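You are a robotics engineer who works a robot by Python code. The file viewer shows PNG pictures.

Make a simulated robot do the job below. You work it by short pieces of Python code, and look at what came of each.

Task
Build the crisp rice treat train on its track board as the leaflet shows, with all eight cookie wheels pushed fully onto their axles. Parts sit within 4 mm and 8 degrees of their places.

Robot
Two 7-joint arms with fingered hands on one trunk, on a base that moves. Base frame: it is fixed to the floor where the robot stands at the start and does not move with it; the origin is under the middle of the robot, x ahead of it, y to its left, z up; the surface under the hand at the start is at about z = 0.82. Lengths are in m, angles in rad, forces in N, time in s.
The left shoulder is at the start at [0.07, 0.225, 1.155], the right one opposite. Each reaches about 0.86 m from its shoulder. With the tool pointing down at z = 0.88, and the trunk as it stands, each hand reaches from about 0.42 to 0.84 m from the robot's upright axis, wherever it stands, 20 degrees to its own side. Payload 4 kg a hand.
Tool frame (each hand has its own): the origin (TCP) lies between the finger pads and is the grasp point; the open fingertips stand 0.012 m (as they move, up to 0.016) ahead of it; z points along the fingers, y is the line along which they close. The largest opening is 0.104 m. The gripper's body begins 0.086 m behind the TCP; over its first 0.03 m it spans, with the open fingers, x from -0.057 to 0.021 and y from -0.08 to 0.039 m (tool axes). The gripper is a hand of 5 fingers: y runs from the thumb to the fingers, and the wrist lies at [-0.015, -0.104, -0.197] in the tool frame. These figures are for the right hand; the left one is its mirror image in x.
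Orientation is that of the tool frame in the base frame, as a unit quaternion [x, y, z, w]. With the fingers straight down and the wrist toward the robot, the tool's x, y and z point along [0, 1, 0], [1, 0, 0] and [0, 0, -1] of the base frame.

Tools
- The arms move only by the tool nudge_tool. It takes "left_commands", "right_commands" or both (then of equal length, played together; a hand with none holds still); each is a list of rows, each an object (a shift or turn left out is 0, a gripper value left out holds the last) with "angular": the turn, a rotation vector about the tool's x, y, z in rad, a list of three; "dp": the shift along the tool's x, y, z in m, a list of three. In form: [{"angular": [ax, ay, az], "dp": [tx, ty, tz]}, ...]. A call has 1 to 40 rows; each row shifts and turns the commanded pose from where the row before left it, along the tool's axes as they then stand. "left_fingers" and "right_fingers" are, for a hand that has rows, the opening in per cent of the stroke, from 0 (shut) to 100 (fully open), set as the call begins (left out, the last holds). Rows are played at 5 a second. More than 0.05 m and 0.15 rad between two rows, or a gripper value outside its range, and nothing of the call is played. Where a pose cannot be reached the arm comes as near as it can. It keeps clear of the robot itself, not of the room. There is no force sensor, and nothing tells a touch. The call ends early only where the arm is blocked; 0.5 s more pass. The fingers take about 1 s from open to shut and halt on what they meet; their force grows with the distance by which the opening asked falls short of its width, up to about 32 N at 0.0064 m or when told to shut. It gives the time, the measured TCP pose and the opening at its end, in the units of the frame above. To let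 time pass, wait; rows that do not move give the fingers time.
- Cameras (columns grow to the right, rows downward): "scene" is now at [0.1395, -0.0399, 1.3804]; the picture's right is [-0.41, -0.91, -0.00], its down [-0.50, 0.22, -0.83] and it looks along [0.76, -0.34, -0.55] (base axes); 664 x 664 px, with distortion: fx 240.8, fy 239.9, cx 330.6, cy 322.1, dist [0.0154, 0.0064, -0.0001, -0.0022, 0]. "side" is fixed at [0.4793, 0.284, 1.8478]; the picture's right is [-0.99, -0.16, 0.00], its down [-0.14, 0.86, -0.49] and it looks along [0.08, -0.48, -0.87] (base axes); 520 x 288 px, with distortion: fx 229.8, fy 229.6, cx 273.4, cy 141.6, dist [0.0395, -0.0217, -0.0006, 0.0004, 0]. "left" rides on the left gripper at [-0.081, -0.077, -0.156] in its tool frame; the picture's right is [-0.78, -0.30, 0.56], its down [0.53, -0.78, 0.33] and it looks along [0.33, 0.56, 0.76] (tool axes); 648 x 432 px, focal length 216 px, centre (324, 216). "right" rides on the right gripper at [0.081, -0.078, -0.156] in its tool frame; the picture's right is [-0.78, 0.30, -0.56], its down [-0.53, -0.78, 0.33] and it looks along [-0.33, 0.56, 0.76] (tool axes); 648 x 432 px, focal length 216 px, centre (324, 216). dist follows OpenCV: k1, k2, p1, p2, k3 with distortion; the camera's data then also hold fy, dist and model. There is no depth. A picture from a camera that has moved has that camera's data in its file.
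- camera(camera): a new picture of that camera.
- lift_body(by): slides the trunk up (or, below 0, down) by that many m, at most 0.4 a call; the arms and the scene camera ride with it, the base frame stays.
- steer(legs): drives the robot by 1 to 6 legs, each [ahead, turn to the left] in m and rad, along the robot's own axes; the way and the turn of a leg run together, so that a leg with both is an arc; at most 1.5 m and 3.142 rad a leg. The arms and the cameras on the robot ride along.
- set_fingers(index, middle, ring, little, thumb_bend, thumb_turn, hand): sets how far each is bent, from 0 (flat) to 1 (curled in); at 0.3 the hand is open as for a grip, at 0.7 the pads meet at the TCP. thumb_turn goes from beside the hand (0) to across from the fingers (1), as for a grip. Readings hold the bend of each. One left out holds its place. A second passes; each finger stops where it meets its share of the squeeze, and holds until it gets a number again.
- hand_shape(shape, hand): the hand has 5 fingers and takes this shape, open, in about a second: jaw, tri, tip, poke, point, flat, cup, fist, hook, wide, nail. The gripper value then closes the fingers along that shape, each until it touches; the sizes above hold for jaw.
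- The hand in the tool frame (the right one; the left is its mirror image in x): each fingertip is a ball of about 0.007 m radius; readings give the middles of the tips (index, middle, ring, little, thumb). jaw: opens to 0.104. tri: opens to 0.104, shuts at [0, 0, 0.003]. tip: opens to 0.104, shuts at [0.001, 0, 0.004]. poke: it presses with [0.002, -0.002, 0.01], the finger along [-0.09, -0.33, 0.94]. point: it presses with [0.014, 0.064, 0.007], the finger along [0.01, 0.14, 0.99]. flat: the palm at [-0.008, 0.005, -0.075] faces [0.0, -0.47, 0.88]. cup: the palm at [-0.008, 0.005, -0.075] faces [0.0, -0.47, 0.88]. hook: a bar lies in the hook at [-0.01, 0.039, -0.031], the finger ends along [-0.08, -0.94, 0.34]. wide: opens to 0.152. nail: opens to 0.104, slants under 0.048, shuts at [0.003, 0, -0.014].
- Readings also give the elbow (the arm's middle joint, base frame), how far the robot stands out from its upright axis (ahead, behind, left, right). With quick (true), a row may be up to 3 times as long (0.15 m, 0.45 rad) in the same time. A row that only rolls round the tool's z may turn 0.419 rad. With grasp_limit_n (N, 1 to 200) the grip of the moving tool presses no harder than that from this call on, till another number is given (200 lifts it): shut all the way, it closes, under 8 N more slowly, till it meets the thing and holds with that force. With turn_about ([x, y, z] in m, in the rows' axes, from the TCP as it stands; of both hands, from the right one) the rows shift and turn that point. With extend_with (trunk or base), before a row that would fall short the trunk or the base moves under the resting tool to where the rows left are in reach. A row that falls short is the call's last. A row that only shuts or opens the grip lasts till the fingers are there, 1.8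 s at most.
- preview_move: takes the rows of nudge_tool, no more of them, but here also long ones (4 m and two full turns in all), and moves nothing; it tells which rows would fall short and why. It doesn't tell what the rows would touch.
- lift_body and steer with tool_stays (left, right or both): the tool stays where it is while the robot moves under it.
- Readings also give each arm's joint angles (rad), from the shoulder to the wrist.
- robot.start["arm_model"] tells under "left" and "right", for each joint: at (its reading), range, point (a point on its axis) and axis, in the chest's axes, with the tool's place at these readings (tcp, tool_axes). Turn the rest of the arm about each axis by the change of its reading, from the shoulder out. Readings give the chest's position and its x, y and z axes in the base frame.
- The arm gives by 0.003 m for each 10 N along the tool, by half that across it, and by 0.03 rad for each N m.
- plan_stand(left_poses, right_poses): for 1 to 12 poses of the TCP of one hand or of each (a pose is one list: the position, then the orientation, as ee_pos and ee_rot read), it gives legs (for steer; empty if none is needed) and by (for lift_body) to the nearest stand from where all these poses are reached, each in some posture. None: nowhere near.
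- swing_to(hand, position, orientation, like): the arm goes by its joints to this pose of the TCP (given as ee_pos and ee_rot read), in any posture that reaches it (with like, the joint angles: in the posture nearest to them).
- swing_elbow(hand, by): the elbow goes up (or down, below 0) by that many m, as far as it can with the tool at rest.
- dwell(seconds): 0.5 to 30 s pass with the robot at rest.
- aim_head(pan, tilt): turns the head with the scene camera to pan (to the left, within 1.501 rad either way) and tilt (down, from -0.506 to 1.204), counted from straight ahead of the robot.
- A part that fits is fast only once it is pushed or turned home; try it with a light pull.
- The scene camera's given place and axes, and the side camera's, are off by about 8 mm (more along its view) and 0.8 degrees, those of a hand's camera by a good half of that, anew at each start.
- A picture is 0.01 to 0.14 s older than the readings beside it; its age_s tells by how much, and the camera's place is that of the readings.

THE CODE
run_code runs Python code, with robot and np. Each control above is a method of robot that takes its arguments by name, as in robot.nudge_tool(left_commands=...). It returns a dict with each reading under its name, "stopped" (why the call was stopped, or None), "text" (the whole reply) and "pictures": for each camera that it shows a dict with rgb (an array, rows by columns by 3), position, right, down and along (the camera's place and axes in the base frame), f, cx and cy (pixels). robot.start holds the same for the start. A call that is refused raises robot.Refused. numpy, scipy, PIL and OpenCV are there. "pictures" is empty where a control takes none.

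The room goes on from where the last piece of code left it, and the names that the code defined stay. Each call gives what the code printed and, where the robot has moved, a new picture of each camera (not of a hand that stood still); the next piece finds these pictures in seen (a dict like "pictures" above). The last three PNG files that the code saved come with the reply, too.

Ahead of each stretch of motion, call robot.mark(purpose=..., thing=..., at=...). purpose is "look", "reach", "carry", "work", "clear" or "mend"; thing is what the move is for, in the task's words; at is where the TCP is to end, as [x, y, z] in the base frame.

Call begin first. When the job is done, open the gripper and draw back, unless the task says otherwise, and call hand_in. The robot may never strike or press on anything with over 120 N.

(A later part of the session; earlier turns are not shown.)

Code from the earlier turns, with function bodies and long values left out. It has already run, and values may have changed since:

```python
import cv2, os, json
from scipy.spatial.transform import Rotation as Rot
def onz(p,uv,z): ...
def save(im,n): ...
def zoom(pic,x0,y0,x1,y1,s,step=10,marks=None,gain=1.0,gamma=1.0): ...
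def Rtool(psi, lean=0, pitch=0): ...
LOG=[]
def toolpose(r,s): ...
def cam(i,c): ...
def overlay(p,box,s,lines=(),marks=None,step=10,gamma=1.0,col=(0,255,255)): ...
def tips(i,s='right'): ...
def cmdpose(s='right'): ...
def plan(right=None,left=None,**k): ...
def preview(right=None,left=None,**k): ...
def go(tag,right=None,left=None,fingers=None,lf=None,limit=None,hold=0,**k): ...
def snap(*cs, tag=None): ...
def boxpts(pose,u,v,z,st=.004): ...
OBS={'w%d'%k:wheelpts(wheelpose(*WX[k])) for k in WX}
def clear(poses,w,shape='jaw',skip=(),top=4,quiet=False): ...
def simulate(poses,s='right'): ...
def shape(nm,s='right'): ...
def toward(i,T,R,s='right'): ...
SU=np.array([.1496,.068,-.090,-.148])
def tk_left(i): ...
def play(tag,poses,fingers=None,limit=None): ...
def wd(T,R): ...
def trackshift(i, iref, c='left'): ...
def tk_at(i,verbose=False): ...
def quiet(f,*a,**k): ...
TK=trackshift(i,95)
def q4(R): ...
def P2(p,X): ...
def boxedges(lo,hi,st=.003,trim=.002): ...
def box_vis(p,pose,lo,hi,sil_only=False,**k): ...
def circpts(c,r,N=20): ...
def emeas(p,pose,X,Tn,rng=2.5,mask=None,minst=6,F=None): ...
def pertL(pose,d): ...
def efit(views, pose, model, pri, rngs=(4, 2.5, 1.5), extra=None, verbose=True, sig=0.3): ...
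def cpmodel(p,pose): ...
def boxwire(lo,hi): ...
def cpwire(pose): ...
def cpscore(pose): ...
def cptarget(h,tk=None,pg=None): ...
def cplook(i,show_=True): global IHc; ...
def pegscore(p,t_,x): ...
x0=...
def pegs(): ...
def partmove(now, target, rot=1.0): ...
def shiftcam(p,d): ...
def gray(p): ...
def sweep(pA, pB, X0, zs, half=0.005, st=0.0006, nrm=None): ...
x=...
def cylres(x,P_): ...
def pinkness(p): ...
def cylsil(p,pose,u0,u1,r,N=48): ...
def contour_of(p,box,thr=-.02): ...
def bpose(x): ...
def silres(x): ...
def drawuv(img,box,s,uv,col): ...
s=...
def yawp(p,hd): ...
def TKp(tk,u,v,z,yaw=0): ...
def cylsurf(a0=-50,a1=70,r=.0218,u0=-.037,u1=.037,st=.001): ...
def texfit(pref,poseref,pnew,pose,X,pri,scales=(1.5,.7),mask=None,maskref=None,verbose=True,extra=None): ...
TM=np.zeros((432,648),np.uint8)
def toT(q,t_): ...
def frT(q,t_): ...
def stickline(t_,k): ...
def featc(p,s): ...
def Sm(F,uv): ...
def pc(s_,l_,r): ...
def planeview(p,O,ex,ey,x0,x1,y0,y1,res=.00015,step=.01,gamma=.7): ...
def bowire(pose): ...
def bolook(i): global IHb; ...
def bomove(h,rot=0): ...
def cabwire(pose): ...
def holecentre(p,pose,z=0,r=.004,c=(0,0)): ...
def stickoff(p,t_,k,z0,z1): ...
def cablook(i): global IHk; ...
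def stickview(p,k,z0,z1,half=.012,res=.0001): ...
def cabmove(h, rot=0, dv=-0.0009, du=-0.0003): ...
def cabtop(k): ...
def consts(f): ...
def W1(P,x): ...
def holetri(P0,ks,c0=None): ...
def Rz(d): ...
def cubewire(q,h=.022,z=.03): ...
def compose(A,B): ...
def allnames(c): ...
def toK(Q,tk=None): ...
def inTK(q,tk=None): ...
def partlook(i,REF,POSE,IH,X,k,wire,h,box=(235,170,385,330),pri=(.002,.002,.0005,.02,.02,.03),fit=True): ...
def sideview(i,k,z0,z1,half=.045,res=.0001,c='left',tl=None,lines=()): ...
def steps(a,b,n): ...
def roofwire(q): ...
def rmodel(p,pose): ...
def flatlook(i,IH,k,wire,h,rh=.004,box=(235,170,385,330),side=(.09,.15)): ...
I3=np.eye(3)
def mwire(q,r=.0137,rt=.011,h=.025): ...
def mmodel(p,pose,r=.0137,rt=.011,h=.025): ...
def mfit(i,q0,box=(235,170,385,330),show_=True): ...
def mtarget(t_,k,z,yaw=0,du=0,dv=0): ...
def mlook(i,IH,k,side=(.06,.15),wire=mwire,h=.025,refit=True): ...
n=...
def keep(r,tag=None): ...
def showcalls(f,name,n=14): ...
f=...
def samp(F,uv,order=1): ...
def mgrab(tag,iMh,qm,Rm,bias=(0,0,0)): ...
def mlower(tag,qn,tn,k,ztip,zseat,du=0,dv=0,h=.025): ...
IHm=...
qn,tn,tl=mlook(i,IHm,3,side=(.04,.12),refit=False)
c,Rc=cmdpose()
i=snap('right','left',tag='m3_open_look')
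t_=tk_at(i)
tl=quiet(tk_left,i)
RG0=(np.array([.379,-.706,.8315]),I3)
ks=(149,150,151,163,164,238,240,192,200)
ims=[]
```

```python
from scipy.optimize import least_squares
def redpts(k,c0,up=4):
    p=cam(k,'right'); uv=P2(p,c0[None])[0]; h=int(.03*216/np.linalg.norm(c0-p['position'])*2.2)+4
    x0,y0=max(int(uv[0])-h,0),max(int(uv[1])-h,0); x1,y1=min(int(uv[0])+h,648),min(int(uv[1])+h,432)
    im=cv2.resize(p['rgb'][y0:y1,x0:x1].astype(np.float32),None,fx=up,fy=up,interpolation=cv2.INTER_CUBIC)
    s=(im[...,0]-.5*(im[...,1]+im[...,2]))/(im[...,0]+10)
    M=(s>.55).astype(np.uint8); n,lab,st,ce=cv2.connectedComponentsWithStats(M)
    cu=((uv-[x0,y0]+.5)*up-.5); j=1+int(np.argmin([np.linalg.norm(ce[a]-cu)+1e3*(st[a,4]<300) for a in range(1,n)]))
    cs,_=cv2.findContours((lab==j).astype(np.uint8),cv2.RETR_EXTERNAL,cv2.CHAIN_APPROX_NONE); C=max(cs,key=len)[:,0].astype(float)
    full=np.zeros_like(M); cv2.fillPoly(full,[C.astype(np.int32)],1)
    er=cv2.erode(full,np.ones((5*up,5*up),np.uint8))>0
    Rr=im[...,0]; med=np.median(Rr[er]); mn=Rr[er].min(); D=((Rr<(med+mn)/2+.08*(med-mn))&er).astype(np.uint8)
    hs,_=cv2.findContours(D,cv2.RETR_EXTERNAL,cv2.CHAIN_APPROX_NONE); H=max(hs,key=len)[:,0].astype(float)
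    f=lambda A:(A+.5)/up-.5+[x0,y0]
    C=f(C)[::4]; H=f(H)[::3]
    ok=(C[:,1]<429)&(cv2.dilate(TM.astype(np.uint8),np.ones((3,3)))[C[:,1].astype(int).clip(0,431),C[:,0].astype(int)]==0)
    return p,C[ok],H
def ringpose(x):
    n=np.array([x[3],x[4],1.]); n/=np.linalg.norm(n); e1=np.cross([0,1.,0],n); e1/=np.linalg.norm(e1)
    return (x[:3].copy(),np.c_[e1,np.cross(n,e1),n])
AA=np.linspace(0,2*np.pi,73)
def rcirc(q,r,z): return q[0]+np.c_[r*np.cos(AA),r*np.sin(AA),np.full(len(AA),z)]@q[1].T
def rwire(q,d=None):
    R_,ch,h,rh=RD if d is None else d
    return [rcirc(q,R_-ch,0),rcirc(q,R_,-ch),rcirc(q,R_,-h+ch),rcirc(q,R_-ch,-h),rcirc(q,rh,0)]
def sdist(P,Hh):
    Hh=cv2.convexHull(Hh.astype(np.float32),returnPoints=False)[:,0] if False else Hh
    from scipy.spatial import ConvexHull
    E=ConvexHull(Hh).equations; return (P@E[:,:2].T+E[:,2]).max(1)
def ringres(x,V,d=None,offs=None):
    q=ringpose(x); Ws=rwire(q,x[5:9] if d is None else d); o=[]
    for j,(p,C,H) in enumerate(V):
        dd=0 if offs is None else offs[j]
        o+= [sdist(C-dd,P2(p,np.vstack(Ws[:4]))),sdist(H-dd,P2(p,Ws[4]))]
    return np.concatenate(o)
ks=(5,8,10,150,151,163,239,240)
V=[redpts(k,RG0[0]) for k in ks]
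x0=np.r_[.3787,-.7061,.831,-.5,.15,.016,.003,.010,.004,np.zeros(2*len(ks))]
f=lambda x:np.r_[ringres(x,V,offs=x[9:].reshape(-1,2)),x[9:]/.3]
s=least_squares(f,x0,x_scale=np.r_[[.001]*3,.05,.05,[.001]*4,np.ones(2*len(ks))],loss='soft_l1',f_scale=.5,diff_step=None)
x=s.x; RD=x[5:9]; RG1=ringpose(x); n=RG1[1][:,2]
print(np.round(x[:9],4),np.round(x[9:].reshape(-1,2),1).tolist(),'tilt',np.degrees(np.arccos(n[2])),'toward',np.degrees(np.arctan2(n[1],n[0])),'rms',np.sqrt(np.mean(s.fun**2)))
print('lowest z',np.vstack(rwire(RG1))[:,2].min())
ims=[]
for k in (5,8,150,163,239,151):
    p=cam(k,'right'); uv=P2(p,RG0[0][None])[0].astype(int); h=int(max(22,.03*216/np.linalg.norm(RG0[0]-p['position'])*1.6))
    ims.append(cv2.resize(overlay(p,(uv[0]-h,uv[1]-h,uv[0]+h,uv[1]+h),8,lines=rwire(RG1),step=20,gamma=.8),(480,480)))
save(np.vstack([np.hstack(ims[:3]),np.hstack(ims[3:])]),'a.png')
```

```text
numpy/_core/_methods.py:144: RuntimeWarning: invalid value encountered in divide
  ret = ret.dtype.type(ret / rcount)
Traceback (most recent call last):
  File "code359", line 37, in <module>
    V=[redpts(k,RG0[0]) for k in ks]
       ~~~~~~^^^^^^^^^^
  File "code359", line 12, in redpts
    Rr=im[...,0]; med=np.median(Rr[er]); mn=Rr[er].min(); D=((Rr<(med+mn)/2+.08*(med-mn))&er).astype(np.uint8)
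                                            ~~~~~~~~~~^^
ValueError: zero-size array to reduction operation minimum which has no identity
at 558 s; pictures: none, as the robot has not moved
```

```python
ims=[]
for k in (5,8,10):
    p=cam(k,'right'); uv=P2(p,RG0[0][None])[0].astype(int); h=70
    ims.append(cv2.resize(overlay(p,(uv[0]-h,uv[1]-h,uv[0]+h,uv[1]+h),4,lines=[rcirc(RG0,.016,0)],step=20,gamma=.8),(500,500)))
save(np.hstack(ims),'a.png')
ims=[]
for im in (robot.start['pictures']['side']['rgb'],cam(238,'side')['rgb'] if 'side' in LOG[238]['pictures'] else seen['side']['rgb'],seen['side']['rgb']):
    ims.append(zoom(im,270,45,350,115,6,step=20))
save(np.hstack(ims),'b.png')
```

```text
at 558 s; pictures: a.png, b.png
```

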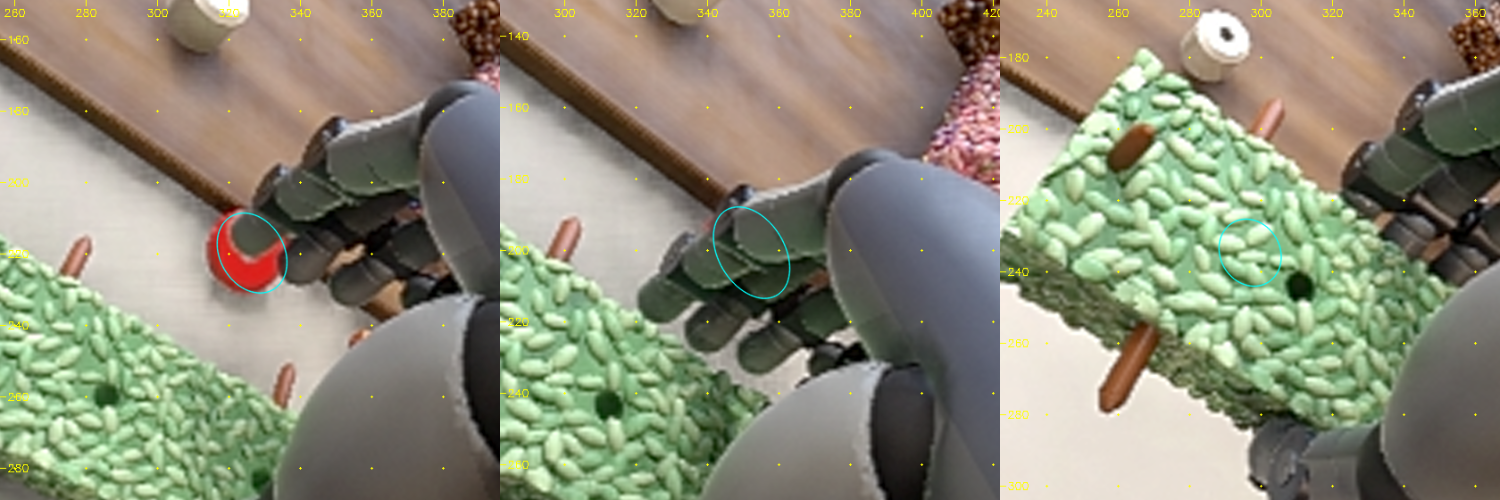

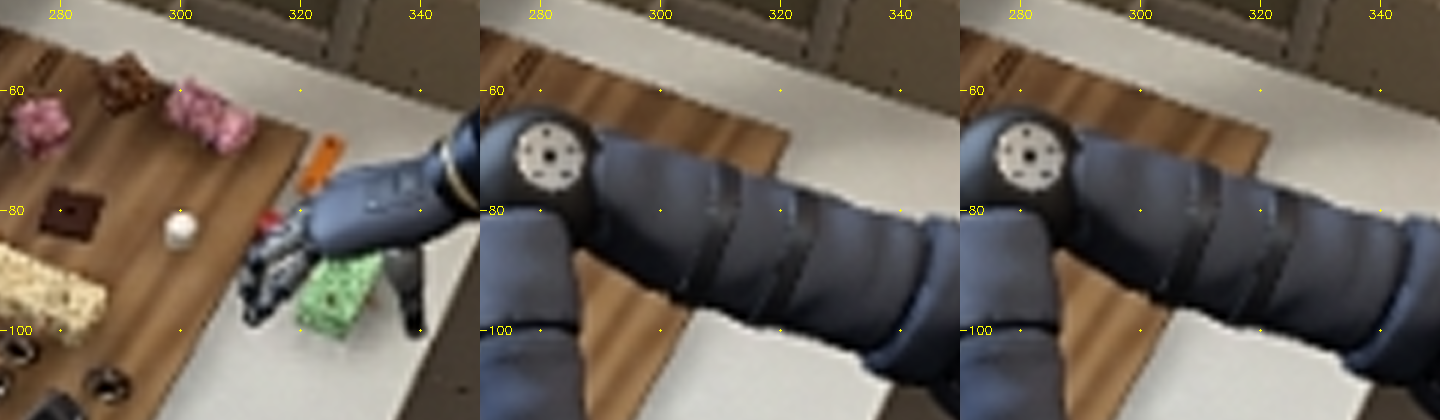

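```python
ks=(150,151,156,163,167,239,240)
V=[redpts(k,RG0[0]) for k in ks]
x0=np.r_[.3787,-.7061,.831,-.5,.15,.016,.003,.010,.004,np.zeros(2*len(ks))]
f=lambda x:np.r_[ringres(x,V,offs=x[9:].reshape(-1,2)),x[9:]/.3]
s=least_squares(f,x0,x_scale=np.r_[[.001]*3,.05,.05,[.001]*4,np.ones(2*len(ks))],loss='soft_l1',f_scale=.5)
x=s.x; RD=x[5:9]; RG1=ringpose(x); n=RG1[1][:,2]
print(np.round(x[:9],4),np.round(x[9:].reshape(-1,2),1).tolist(),'tilt',np.degrees(np.arccos(n[2])),'toward',np.degrees(np.arctan2(n[1],n[0])),'rms',np.sqrt(np.mean(s.fun**2)))
print('lowest z',np.vstack(rwire(RG1))[:,2].min())
ims=[]
for k in (5,150,151,163,239,238):
    p=cam(k,'right'); uv=P2(p,RG0[0][None])[0].astype(int); h=int(max(22,.03*216/np.linalg.norm(RG0[0]-p['position'])*1.6))
    ims.append(cv2.resize(overlay(p,(uv[0]-h,uv[1]-h,uv[0]+h,uv[1]+h),8,lines=rwire(RG1),step=20,gamma=.8),(480,480)))
save(np.vstack([np.hstack(ims[:3]),np.hstack(ims[3:])]),'a.png')
p=cam(163,'right'); e=np.array([onz(p,uv,.8303) for uv in ((10,368.2),(110,367.5),(300,367.7))]); print(e, np.degrees(np.arctan2(*(e[0]-e[2])[[1,0]])))
```

```text
[ 0.3785 -0.7066  0.8322 -0.3519  0.0891  0.0155  0.0043  0.0123  0.0038] [[-2.2, 1.1], [-0.1, 0.1], [-0.1, 0.0], [0.7, -1.9], [1.1, -1.3], [0.1, -0.2], [0.0, 0.1]] tilt 19.94940397778959 toward 165.787875418847 rms 2.7054756134277875
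lowest z 0.816789284017766
[[ 0.4177 -0.6392  0.8303]
 [ 0.4048 -0.6828  0.8303]
 [ 0.3617 -0.8239  0.8303]] 73.12988231653512
at 558 s; pictures: a.png
```

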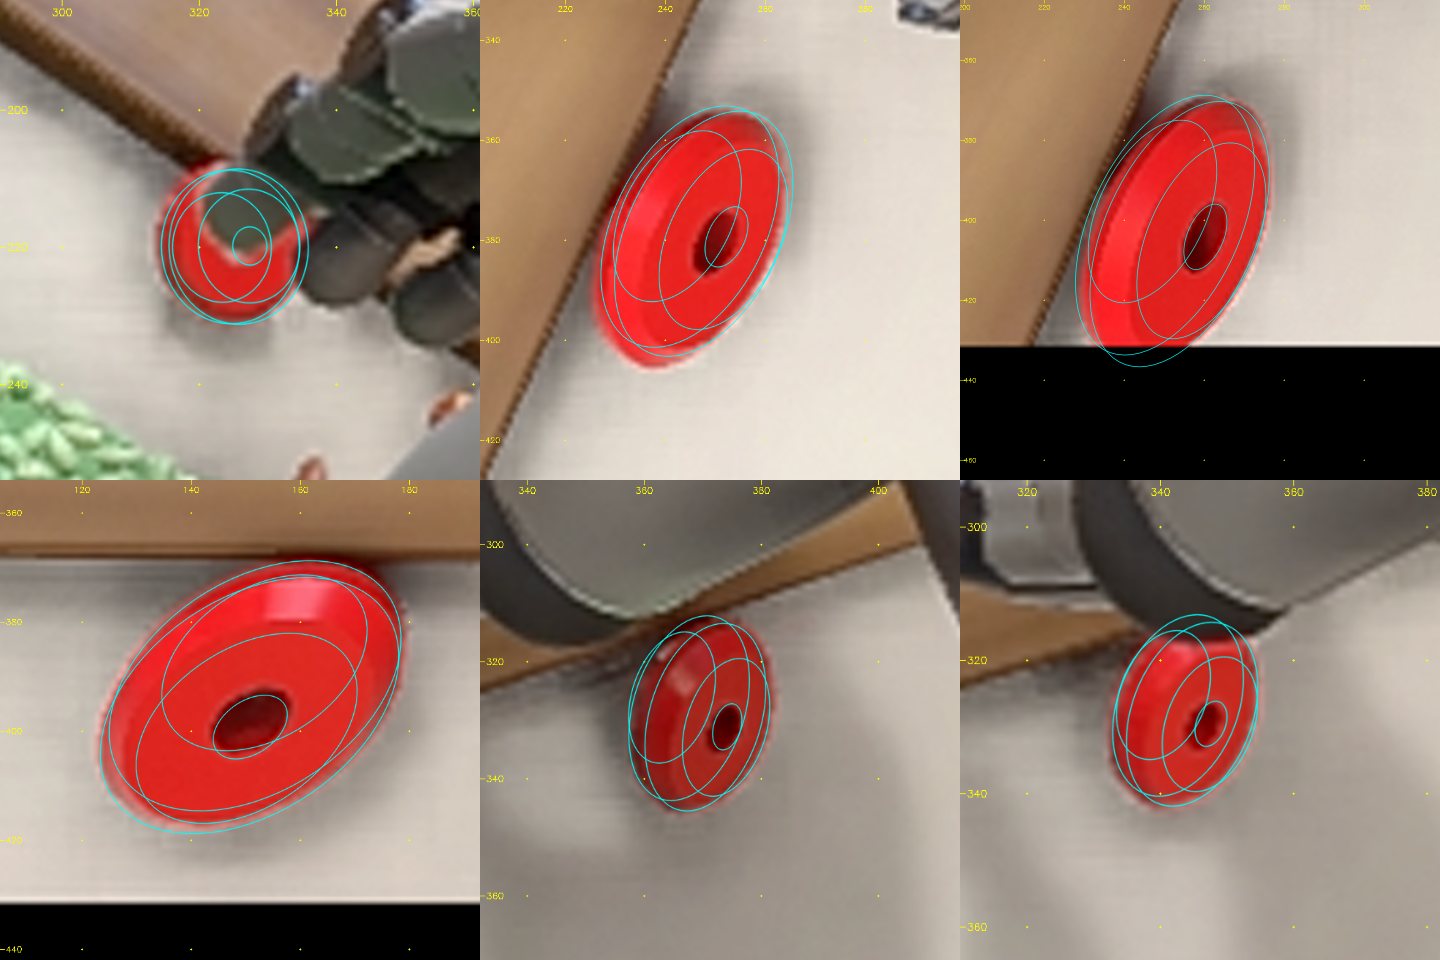

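```python
def redpts(k,c0,up=4):
    p=cam(k,'right'); uv=P2(p,c0[None])[0]; h=int(.03*216/np.linalg.norm(c0-p['position'])*2.2)+4
    x0,y0=max(int(uv[0])-h,0),max(int(uv[1])-h,0); x1,y1=min(int(uv[0])+h,648),min(int(uv[1])+h,432)
    im=cv2.resize(p['rgb'][y0:y1,x0:x1].astype(np.float32),None,fx=up,fy=up,interpolation=cv2.INTER_CUBIC)
    s=im[...,0]-im[...,1]*1.25; thr=.45*np.percentile(s,97)
    M=(s>thr).astype(np.uint8); n,lab,st,ce=cv2.connectedComponentsWithStats(M)
    j=1+int(np.argmax(st[1:,4]))
    cs,_=cv2.findContours((lab==j).astype(np.uint8),cv2.RETR_EXTERNAL,cv2.CHAIN_APPROX_NONE); C=max(cs,key=len)[:,0].astype(float)
    full=np.zeros_like(M); cv2.fillPoly(full,[cv2.convexHull(C.astype(np.int32))],1)
    er=cv2.erode(full,np.ones((7*up,7*up),np.uint8))>0
    Rr=im[...,0]; med=np.median(Rr[er]); mn=Rr[er].min(); D=((Rr<(med+mn)/2+.08*(med-mn))&er).astype(np.uint8)
    hs,_=cv2.findContours(D,cv2.RETR_EXTERNAL,cv2.CHAIN_APPROX_NONE); H=max(hs,key=len)[:,0].astype(float)
    # keep outline points whose outside is the pale table
    cen=C.mean(0); o=C+(C-cen)/np.linalg.norm(C-cen,axis=1)[:,None]*2.5*up
    oi=np.clip(np.round(o).astype(int),0,[im.shape[1]-1,im.shape[0]-1]); oc=im[oi[:,1],oi[:,0]]
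    C=C[(oc[:,2]>.72*oc[:,0])&(oc[:,2]>70)]
    f=lambda A:(A+.5)/up-.5+[x0,y0]
    C=f(C)[::4]; H=f(H)[::3]
    return p,C[C[:,1]<428],H
ks=(150,151,156,163,167,239,240)
V=[redpts(k,RG0[0]) for k in ks]; print([(len(c),len(h)) for _,c,h in V])
# rim of the flat top face, read off the zooms
RIM={150:[(235.3,386),(236.5,377),(240.5,369),(247,363),(253,360.5),(237,396)],163:[(128,402),(134,390),(143,382.5),(155,379.5),(166,381),(172,387),(173,394)],151:[(241.5,412),(243,402),(248,391),(256,382.5),(265,377.5),(243,424)],239:[(364.7,336),(365.5,329),(369,322),(375,317.8)]}
def f(x):
    q=ringpose(x); o=[ringres(x,V,offs=x[9:].reshape(-1,2)),x[9:]/.6]
    for j,k in enumerate(ks):
        if k in RIM: o.append(3*sdist(np.array(RIM[k])-x[9+2*j:11+2*j],P2(V[j][0],rwire(q,x[5:9])[0])))
    return np.concatenate(o)
x0=np.r_[.3787,-.7061,.831,-.45,.13,.016,.003,.010,.004,np.zeros(2*len(ks))]
s=least_squares(f,x0,x_scale=np.r_[[.001]*3,.05,.05,[.001]*4,np.ones(2*len(ks))],loss='soft_l1',f_scale=.4)
x=s.x; RD=x[5:9]; RG1=ringpose(x); n=RG1[1][:,2]
print(np.round(x[:9],4),np.round(x[9:].reshape(-1,2),1).tolist(),'tilt',np.degrees(np.arccos(n[2])),'toward',np.degrees(np.arctan2(n[1],n[0])),'mad',np.median(np.abs(s.fun)))
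print('lowest z',np.vstack(rwire(RG1))[:,2].min())
ims=[]
for k in (5,150,151,163,239,238):
    p=cam(k,'right'); uv=P2(p,RG0[0][None])[0].astype(int); h=int(max(22,.03*216/np.linalg.norm(RG0[0]-p['position'])*1.6))
    ims.append(cv2.resize(overlay(p,(uv[0]-h,uv[1]-h,uv[0]+h,uv[1]+h),8,lines=rwire(RG1),step=20,gamma=.8),(480,480)))
save(np.vstack([np.hstack(ims[:3]),np.hstack(ims[3:])]),'a.png')
```

```text
[(88, 40), (72, 52), (96, 45), (106, 49), (109, 49), (52, 24), (52, 24)]
[ 0.3789 -0.7065  0.8317 -0.4322  0.1412  0.0154  0.0028  0.0086  0.0039] [[-1.9, 1.1], [0.2, 0.2], [0.3, 0.1], [0.4, -0.9], [0.1, -0.0], [0.0, 0.3], [-0.1, 0.9]] tilt 24.451153172906874 toward 161.90979129992425 mad 0.18912638852077635
lowest z 0.8186711936107405
at 558 s; pictures: a.png
```

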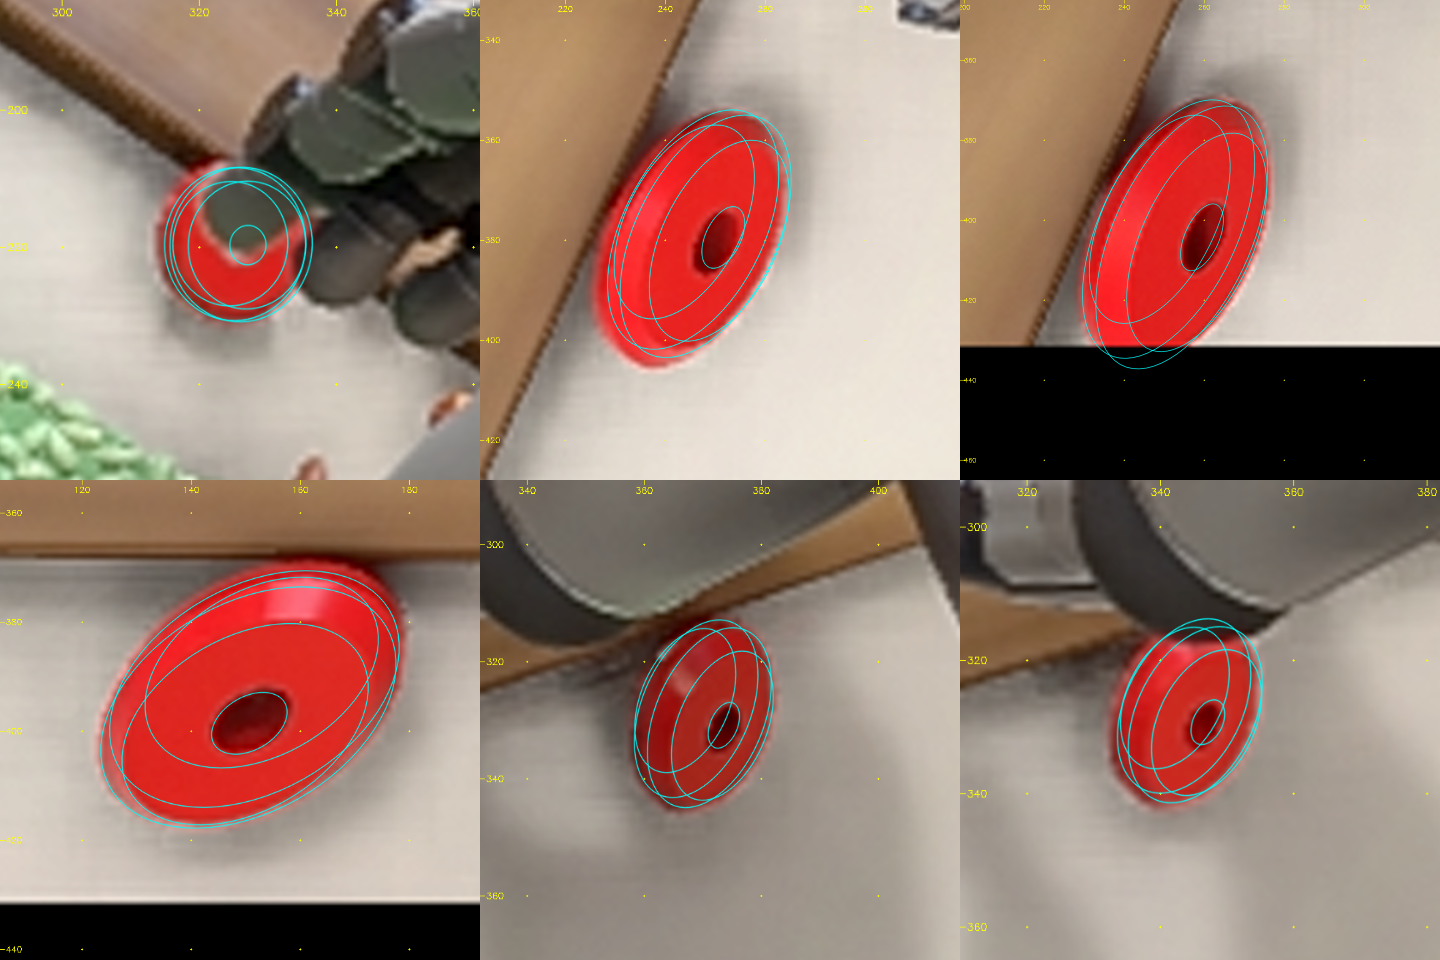

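```python
done=0
for k,L in enumerate(LOG):
    if L.get('right_shape')=='tip' and .02<L['right_width']<.07 and done<14 and k%3==0:
        T,R=toolpose(L,'right'); lt=(tips(k)-T)@R; print(k,L['tag'],round(L['right_width'],4),np.round(lt[[0,1,4]]*1e3,1).tolist()); done+=1
RGc=RG1[0]-RG1[1][:,2]*.0046; print('mid',RGc)
def Rtilt(psi,deg):
    R=Rtool(psi); return Rot.from_rotvec(R[:,1]*np.radians(deg)).as_matrix()@R
for dg in (24,-24): print(dg,np.round(-Rtilt(-107.5,dg)[:,2],3),np.round(RG1[1][:,2],3))
```

```text
30 w4_down 0.0548 [[0.2, 34.1, 4.2], [-8.5, -3.9, -46.2], [0.5, -35.3, 3.7]]
33 w4_carry 0.0363 [[-1.4, 25.0, 4.4], [-9.2, -3.0, -59.7], [-0.1, -26.5, 3.4]]
36 w4_push 0.0365 [[-0.2, 25.5, 3.6], [-9.2, -3.0, -59.7], [0.4, -26.9, 3.2]]
39 w4_on2 0.0378 [[-0.2, 28.0, 3.7], [-9.1, -2.5, -58.6], [-0.4, -26.2, 2.8]]
42 w4_pull 0.0386 [[-0.4, 27.3, 4.2], [-9.1, -2.5, -58.6], [1.2, -27.4, 2.1]]
45 w4_out 0.0582 [[0.1, 36.4, 3.6], [-9.7, -3.8, -47.3], [-0.2, -36.8, 2.6]]
48 w2_down 0.0552 [[-0.3, 34.2, 3.8], [-9.7, -3.8, -47.3], [-0.3, -34.8, 2.5]]
51 w2_align 0.0374 [[-0.3, 25.1, 3.3], [-8.4, -3.0, -58.9], [0.5, -27.7, 2.5]]
54 w2_open 0.0625 [[-0.0, 37.0, 4.4], [-8.4, -3.8, -48.3], [-1.2, -41.6, 3.3]]
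60 w8_close 0.0402 [[0.4, 26.5, 3.7], [-8.9, -4.1, -48.9], [0.1, -27.6, 3.6]]
63 w8_on 0.0381 [[0.2, 25.2, 3.8], [-8.8, -2.6, -58.7], [-0.7, -27.2, 3.0]]
69 w8b_close 0.0389 [[0.6, 26.2, 3.5], [-7.6, -2.9, -52.7], [-0.1, -27.0, 2.0]]
72 w8b_on 0.0372 [[1.2, 24.5, 4.1], [-8.1, -2.0, -58.2], [1.0, -28.1, 3.4]]
75 w8b_out 0.0695 [[-0.4, 39.3, 3.6], [-8.4, -2.5, -46.9], [-0.7, -42.0, 3.4]]
mid [ 0.3807 -0.7071  0.8275]
24 [-0.388  0.122  0.914] [-0.393  0.129  0.91 ]
-24 [ 0.388 -0.122  0.914] [-0.393  0.129  0.91 ]
at 558 s; pictures: none, as the robot has not moved
```

```python
GOR=np.array([0,-.0008,.0035+.0025])
OBS['ring']=np.vstack(rwire(RG1))
ed=np.array([np.cos(np.radians(73.1)),np.sin(np.radians(73.1)),0]); e0=np.array([.4048,-.6828,.8305])
OBS['cb_edge']=np.array([e0+ed*s-np.array([0,0,z]) for s in np.arange(-.12,.1,.003) for z in (0,.006,.012)])
c,Rc=cmdpose()
for psi,dg in ((-107.5,24),(-107.5,12),(-107.5,0),(72.5,-24)):
    Rr_=Rtilt(psi,dg); T=RGc-Rr_@GOR; Th=T-Rr_[:,2]*.05
    print('---',psi,dg,'wd',round(wd(T,Rr_),3),round(wd(Th,Rr_),3))
    clear([(T,Rr_),(Th,Rr_)],.05,'tip',skip=('ring',))
    wp=[(c+np.array([0,0,.05]),Rc),(np.array([.61,-.30,.995]),Rtool(-33+(psi+33)*.2)),(np.array([.53,-.58,.96]),Rtilt(-33+(psi+33)*.6,dg*.3)),(np.array([.41,-.70,.92]),Rtilt(psi,dg*.8)),(Th,Rr_),(T,Rr_)]
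    simulate(plan(right=wp,blend=.03)['right'])
    try: o=preview(right=wp,blend=.03)
    except Exception as e: print('refused',e)
```

```text
--- -107.5 24 wd 0.304 0.274
clear mm [('cb_edge', 7.5, 2), ('leaflet', 465.3, 22)]
ik err 0.0078 margin 0.00 [ 1.38  2.56 -2.16  2.28  0.36 -1.15  2.67] elbow z 1.19
22 rows: every row is in reach
right fingertips at the last pose, as now bent (base frame): [[0.378, -0.738, 0.831], [0.363, -0.732, 0.824], [0.338, -0.683, 0.872], [0.325, -0.678, 0.873], [0.39, -0.672, 0.829]]
--- -107.5 12 wd 0.319 0.296
clear mm [('cb_edge', 7.2, 2), ('leaflet', 443.1, 22)]
ik err 0.0025 margin 0.00 [ 1.24  2.42 -2.02  2.23  0.64 -1.21  2.55] elbow z 1.22
21 rows: every row is in reach
right fingertips at the last pose, as now bent (base frame): [[0.38, -0.738, 0.83], [0.363, -0.732, 0.826], [0.348, -0.687, 0.881], [0.336, -0.682, 0.885], [0.391, -0.672, 0.829]]
--- -107.5 0 wd 0.344 0.329
clear mm [('cb_edge', 6.9, 2), ('leaflet', 422.4, 22)]
ik err 0.0080 margin 0.00 [ 0.97  2.27 -1.85  2.14  0.93 -1.19  2.47] elbow z 1.26
21 rows: right hand would fall short: row 10, 11, 12, 13, 14, 15, 16, 17, 18 (row 10: joint 3, 6 at its end (1 is at the shoulder); short by 0.008 m and 0.017 rad; another posture of the arm reaches the last pose; with extend_with the robot looks for a place from which the rows are in reach)
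right fingertips at the last pose, as now bent (base frame): [[0.38, -0.739, 0.828], [0.363, -0.733, 0.828], [0.36, -0.691, 0.888], [0.349, -0.686, 0.894], [0.392, -0.672, 0.829]]
--- 72.5 -24 wd 0.48 0.461
clear mm [('cb_edge', 8.7, 14), ('leaflet', 499.0, 0)]
ik err 0.0386 margin 0.00 [ 1.55  2.57 -2.    1.58  2.43 -1.12 -2.39] elbow z 1.15
23 rows: every row is in reach
right fingertips at the last pose, as now bent (base frame): [[0.383, -0.669, 0.824], [0.399, -0.675, 0.831], [0.377, -0.709, 0.893], [0.385, -0.713, 0.903], [0.37, -0.735, 0.829]]
at 558 s; pictures: scene, side
```

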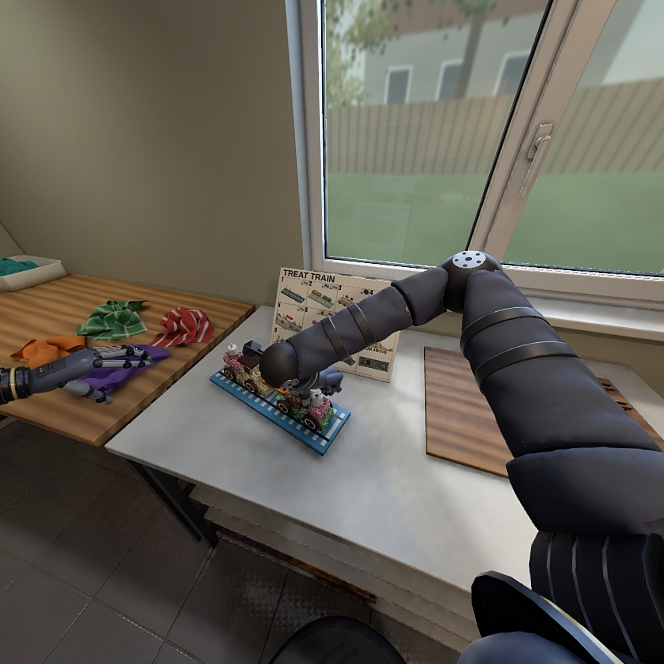

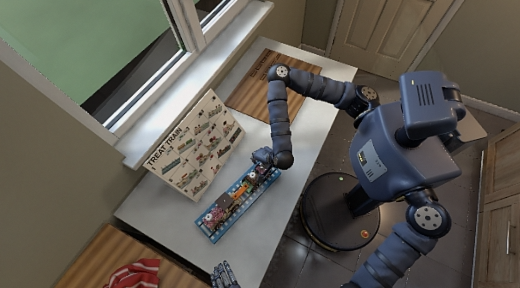

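```python
psi,dg=-107.5,22
Rr_=Rtilt(psi,dg); TR=RGc-Rr_@GOR; Th=TR-Rr_[:,2]*.045-np.array([.003,.002,-.002])
c,Rc=cmdpose()
wp=[(c+np.array([0,0,.05]),Rc),(np.array([.635,-.30,.99]),Rtool(-42)),(np.array([.58,-.60,.95]),Rtilt(-66,4)),(np.array([.44,-.735,.905]),Rtilt(-100,15)),(Th,Rr_)]
P_=plan(right=wp,blend=.04)['right']; print(len(P_))
clear(P_[1:],.052,'tri'); simulate(P_)
print(np.round([wd(*a) for a in P_],3))
o=preview(right=wp+[(TR,Rr_)],blend=.04)
```

```text
22
clear mm [('m_on3', 20.5, 14), ('s3', 22.3, 14), ('ring', 39.0, 14), ('cb_edge', 43.5, 2)]
ik err 0.0040 margin 0.00 [ 1.04  2.57 -1.99  2.37  0.47 -1.02  2.8 ] elbow z 1.28
[0.376 0.372 0.36  0.344 0.333 0.327 0.321 0.311 0.302 0.298 0.3   0.307 0.318 0.328 0.328 0.324 0.326 0.331 0.327 0.305 0.288 0.28 ]
23 rows: every row is in reach
right fingertips at the last pose, as now bent (base frame): [[0.379, -0.739, 0.831], [0.363, -0.733, 0.824], [0.34, -0.684, 0.874], [0.327, -0.679, 0.875], [0.391, -0.672, 0.829]]
at 558 s; pictures: scene, side
```

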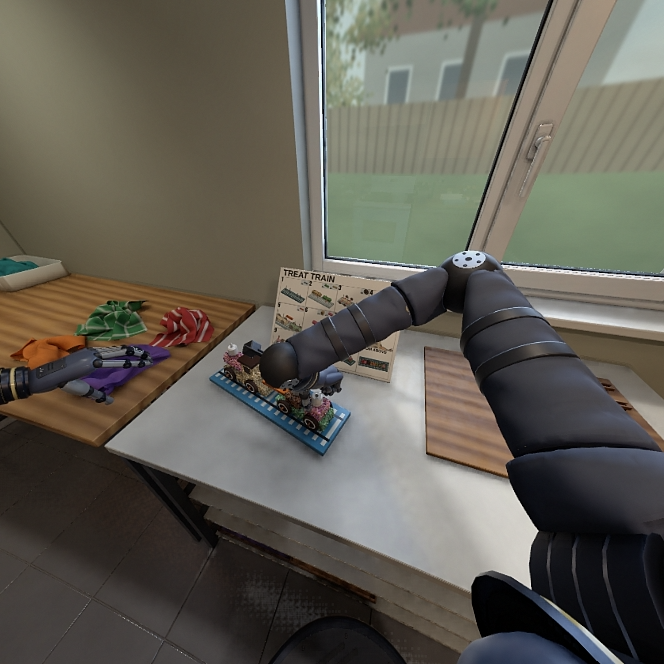

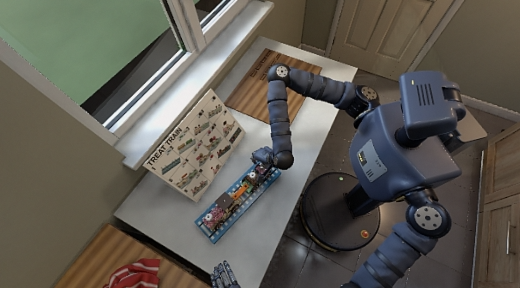

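```python
robot.mark(purpose='reach',thing='red ring',at=[float(x) for x in TR])
r=go('rg_reach',right=wp,blend=.04); print(r['stopped'])
if r['stopped'] is None and np.linalg.norm(np.array(r['right_ee_pos'])-Th)<.012:
    r=shape('tip')
iGh=snap('right','left','scene',tag='rg_hover'); print(iGh)
def ringfit(i,q0,pri=(.003,.003,.001,.03,.03),verbose=True):
    Vv=[redpts(i,q0[0])]
    def P(d): return pertL(q0,np.r_[d,0])
    def f(d):
        q=P(d); Ws=rwire(q); p,C,H=Vv[0]
        return np.r_[sdist(C,P2(p,np.vstack(Ws[:4])))/.3,sdist(H,P2(p,Ws[4]))/.3,d/np.array(pri)*2]
    s=least_squares(f,np.zeros(5),x_scale=[.001]*3+[.02]*2,loss='soft_l1')
    q=P(s.x); n=q[1][:,2]
    if verbose: print('ring',np.round(q[0],4),'d',np.round(s.x*1e3,1),'tilt %.1f toward %.0f'%(np.degrees(np.arccos(n[2])),np.degrees(np.arctan2(n[1],n[0]))),'n',len(Vv[0][1]),len(Vv[0][2]),'mad',np.round(np.median(np.abs(s.fun))*.3,2))
    return q
qr=ringfit(iGh,RG1)
save(overlay(cam(iGh,'right'),(235,170,385,330),5,lines=rwire(qr),gamma=.9),'a.png')
print(np.round((tips(iGh)-(qr[0]-qr[1][:,2]*.0046))@Rr_*1e3,1))
```

```text
rg_reach right t 563.0 fk [ 0.361  -0.7002  0.8748] fk-cmd [ 2.7  3.7 -2. ] ee-cmd [ 1.5  4.4 -0.5] rot fk [-0.1 -1.  -0.1] ee [-0.1 -2.9 -1.3] w 0.0517 
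   q [1.044, 2.562, -1.993, 2.374, 0.468, -1.038, 2.806] elbow [0.0997, -0.599, 1.2811] chest z 1.1523
None
shape tip right t 563.9 fk [ 0.3602 -0.7003  0.8752] fk-cmd [ 2.   3.3 -1.6] ee-cmd [ 1.6  3.6 -1.7] rot fk [-0.9  0.7 -0.3] ee [-1.5  1.3 -1.6] w 0.0962 
   q [1.044, 2.564, -1.993, 2.374, 0.469, -1.038, 2.803] elbow [0.098, -0.602, 1.2792] chest z 1.1523
   tips [[0.0019, 0.058, 0.003], [-0.0089, -0.0025, -0.0449], [-0.0243, -0.0074, -0.0558], [-0.0371, -0.0084, -0.0628], [0.0002, -0.0598, 0.0012]] [0.3, 0.91, 0.95, 0.96, 0.35, 0.98]
245
ring [ 0.3809 -0.7064  0.8328] d [  2.3   0.1   0.2   1.5 -10.7] tilt 25.0 toward 163 n 56 27 mad 0.17
[[  -2.5   58.5  -49.1]
 [ -13.2   -2.1  -96.9]
 [ -28.6   -7.  -107.8]
 [ -41.4   -8.  -114.8]
 [  -4.2  -59.3  -50.7]]
at 565 s; pictures: scene, right, side, a.png
```

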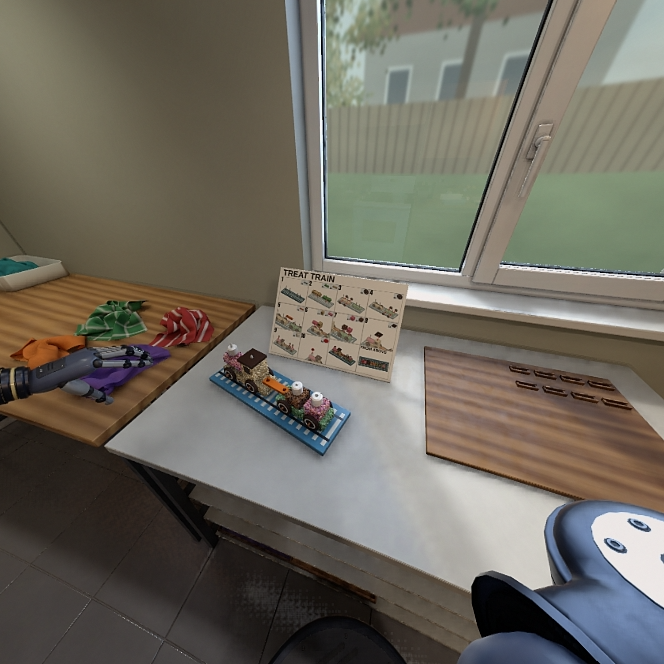

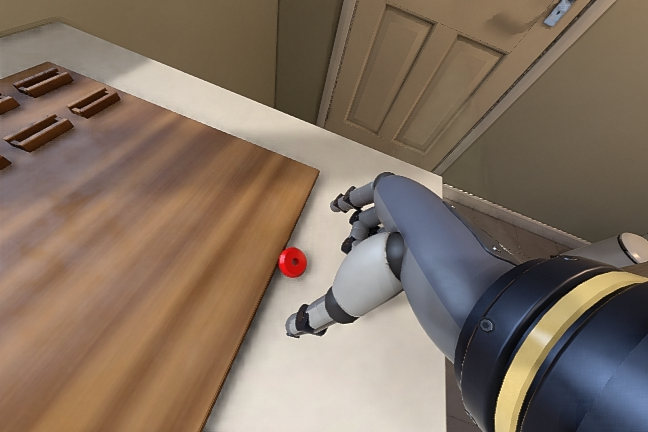

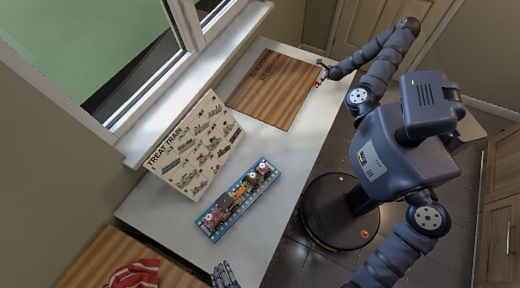

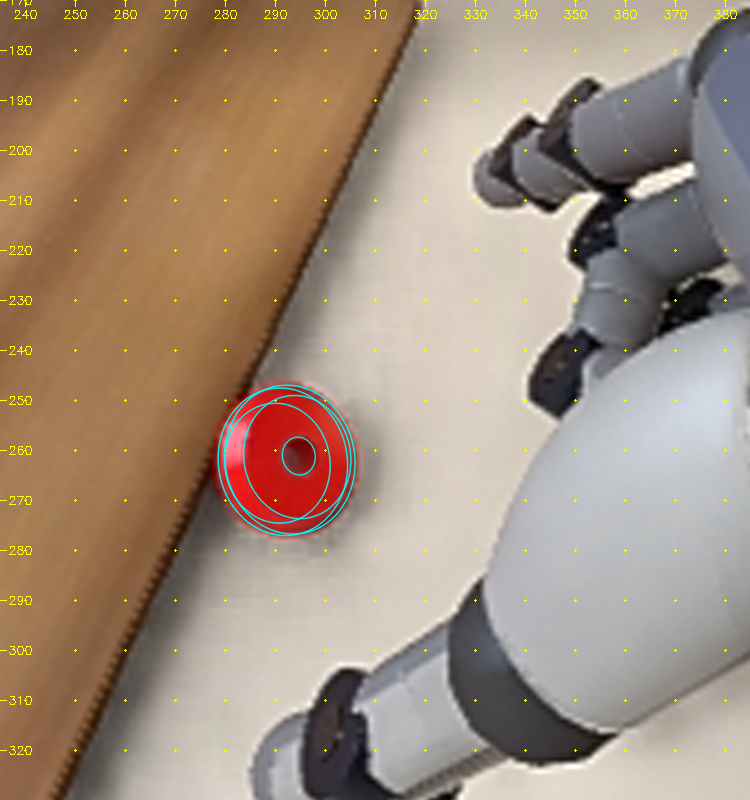

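```python
RD=np.array([.0158,.003,.0096,.0039])
qr=ringfit(iGh,(np.r_[qr[0][:2],.8320],qr[1]),pri=(.003,.003,.0004,.03,.03))
RGc=qr[0]-qr[1][:,2]*.0048; print(RGc)
TR=RGc-Rr_@GOR+np.array([0,0,.0005])
tg=toward(iGh,TR,Rr_); a=cmdpose()
pre=(tg[0]-Rr_[:,2]*.018,tg[1])
o=preview(right=[pre,tg])
r=play('rg_down',steps(a,pre,4)+steps(pre,tg,3),fingers=54)
iGd=snap('right',tag='rg_down_look'); print(iGd)
qr1=ringfit(iGd,qr,pri=(.003,.003,.0004,.03,.03))
save(overlay(cam(iGd,'right'),(235,170,385,330),5,lines=rwire(qr1),gamma=.9),'a.png')
print(np.round((tips(iGd)-(qr1[0]-qr1[1][:,2]*.0048))@Rr_*1e3,1),tips(iGd)[:,2])
```

```text
ring [ 0.3808 -0.707   0.8317] d [ -0.2  -0.6  -0.3  15.8 -19.4] tilt 25.9 toward 165 n 56 27 mad 0.17
[ 0.3828 -0.7075  0.8274]
2 rows: every row is in reach
right fingertips at the last pose, as now bent (base frame): [[0.364, -0.764, 0.831], [0.357, -0.697, 0.874], [0.34, -0.688, 0.876], [0.328, -0.683, 0.877], [0.399, -0.652, 0.833]]
rg_down right t 568.7 fk [ 0.3799 -0.7085  0.8328] fk-cmd [ 1.6  2.5 -2.2] ee-cmd [ 2.4  2.4 -1.8] rot fk [-1.   2.9 -2.8] ee [-2.4  2.  -2.1] w 0.0574 
   q [1.129, 2.414, -2.096, 2.267, 0.407, -1.073, 2.875] elbow [0.1277, -0.6268, 1.245] chest z 1.1526
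246
ring [ 0.3796 -0.7072  0.8308] d [-1.5 -0.2 -0.3  7.9 -2.9] tilt 25.9 toward 166 n 41 29 mad 0.19
[[  0.8  36.1  -2.7]
 [ -7.7  -2.9 -54. ]
 [-24.1  -5.3 -61.4]
 [-34.8  -6.9 -68.2]
 [  1.9 -34.5  -3.4]] [0.8294 0.8737 0.8744 0.8768 0.8304]
at 569 s; pictures: scene, right, side, a.png
```

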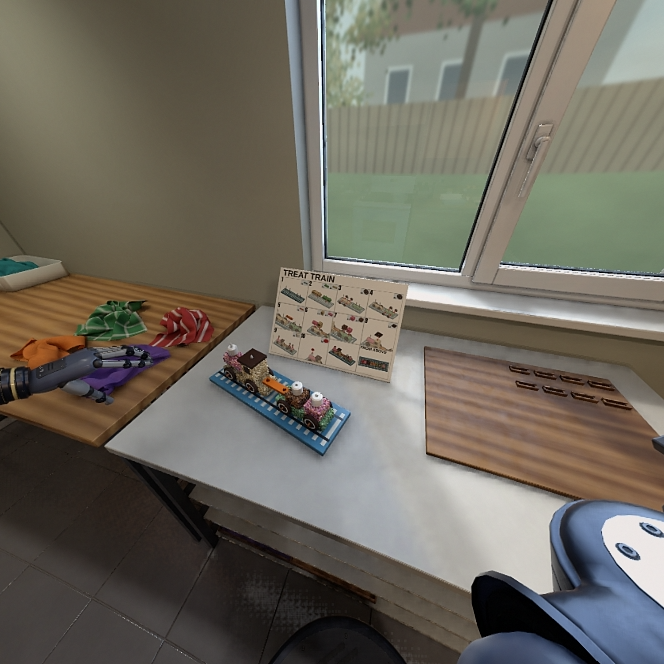

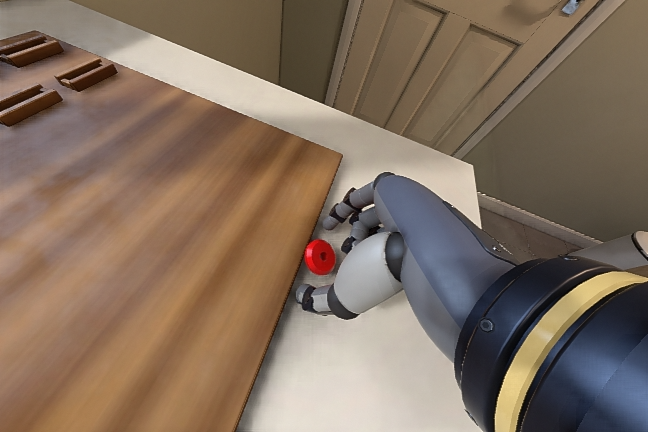

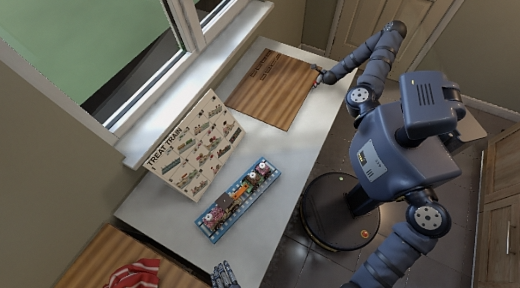

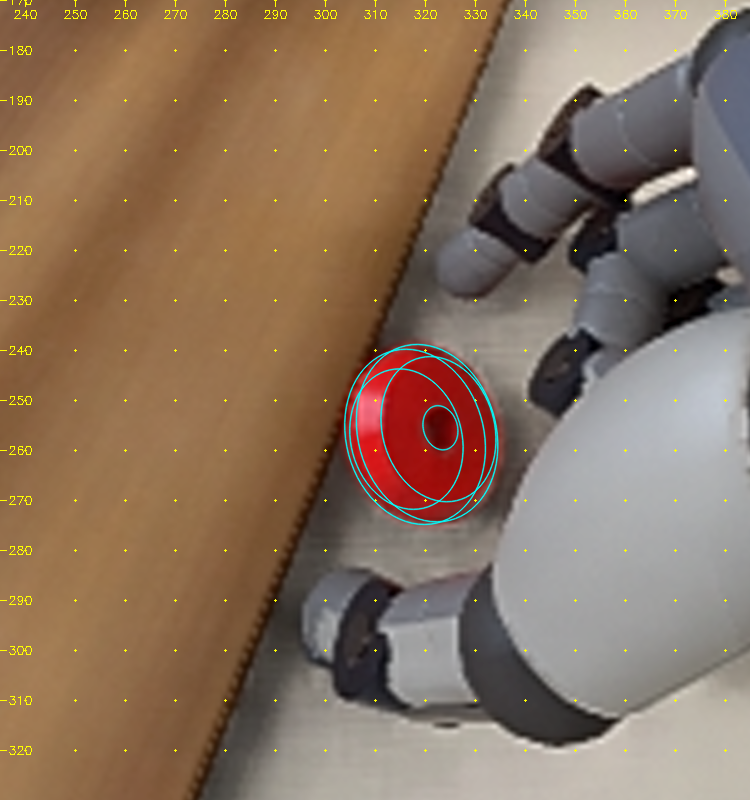

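```python
c,Rc=cmdpose()
r=play('rg_grip',[(c-Rr_[:,0]*.001+np.array([0,0,.0003]),Rc)]*9,fingers=0,limit=7.5)
iGg=snap('right',tag='rg_grip_look'); print(iGg)
qr2=ringfit(iGg,qr1,pri=(.003,.003,.001,.1,.1))
save(overlay(cam(iGg,'right'),(235,170,385,330),5,lines=rwire(qr2),gamma=.9),'a.png')
print(np.round((tips(iGg)-(qr2[0]-qr2[1][:,2]*.0048))@Rr_*1e3,1),tips(iGg)[:,2])
```

```text
rg_grip right t 571.8 fk [ 0.3799 -0.7085  0.8329] fk-cmd [ 2.4  2.2 -2.1] ee-cmd [ 3.   2.1 -1.6] rot fk [-1.1  3.  -2.8] ee [-2.4  2.  -2.1] w 0.025 
   q [1.129, 2.414, -2.096, 2.267, 0.407, -1.073, 2.875] elbow [0.1277, -0.6268, 1.245] chest z 1.1526
247
ring [ 0.3771 -0.709   0.8231] d [ -5.5  -1.1  -6.1 -76.5  26.8] tilt 25.8 toward 156 n 36 30 mad 0.2
[[  5.2  15.7  -8.8]
 [ -2.5  -3.2 -72.1]
 [-19.8  -6.6 -77. ]
 [-30.7  -7.4 -84. ]
 [  5.3 -25.2  -9.2]] [0.8289 0.8847 0.8828 0.8852 0.8294]
at 572 s; pictures: scene, right, side, a.png
```

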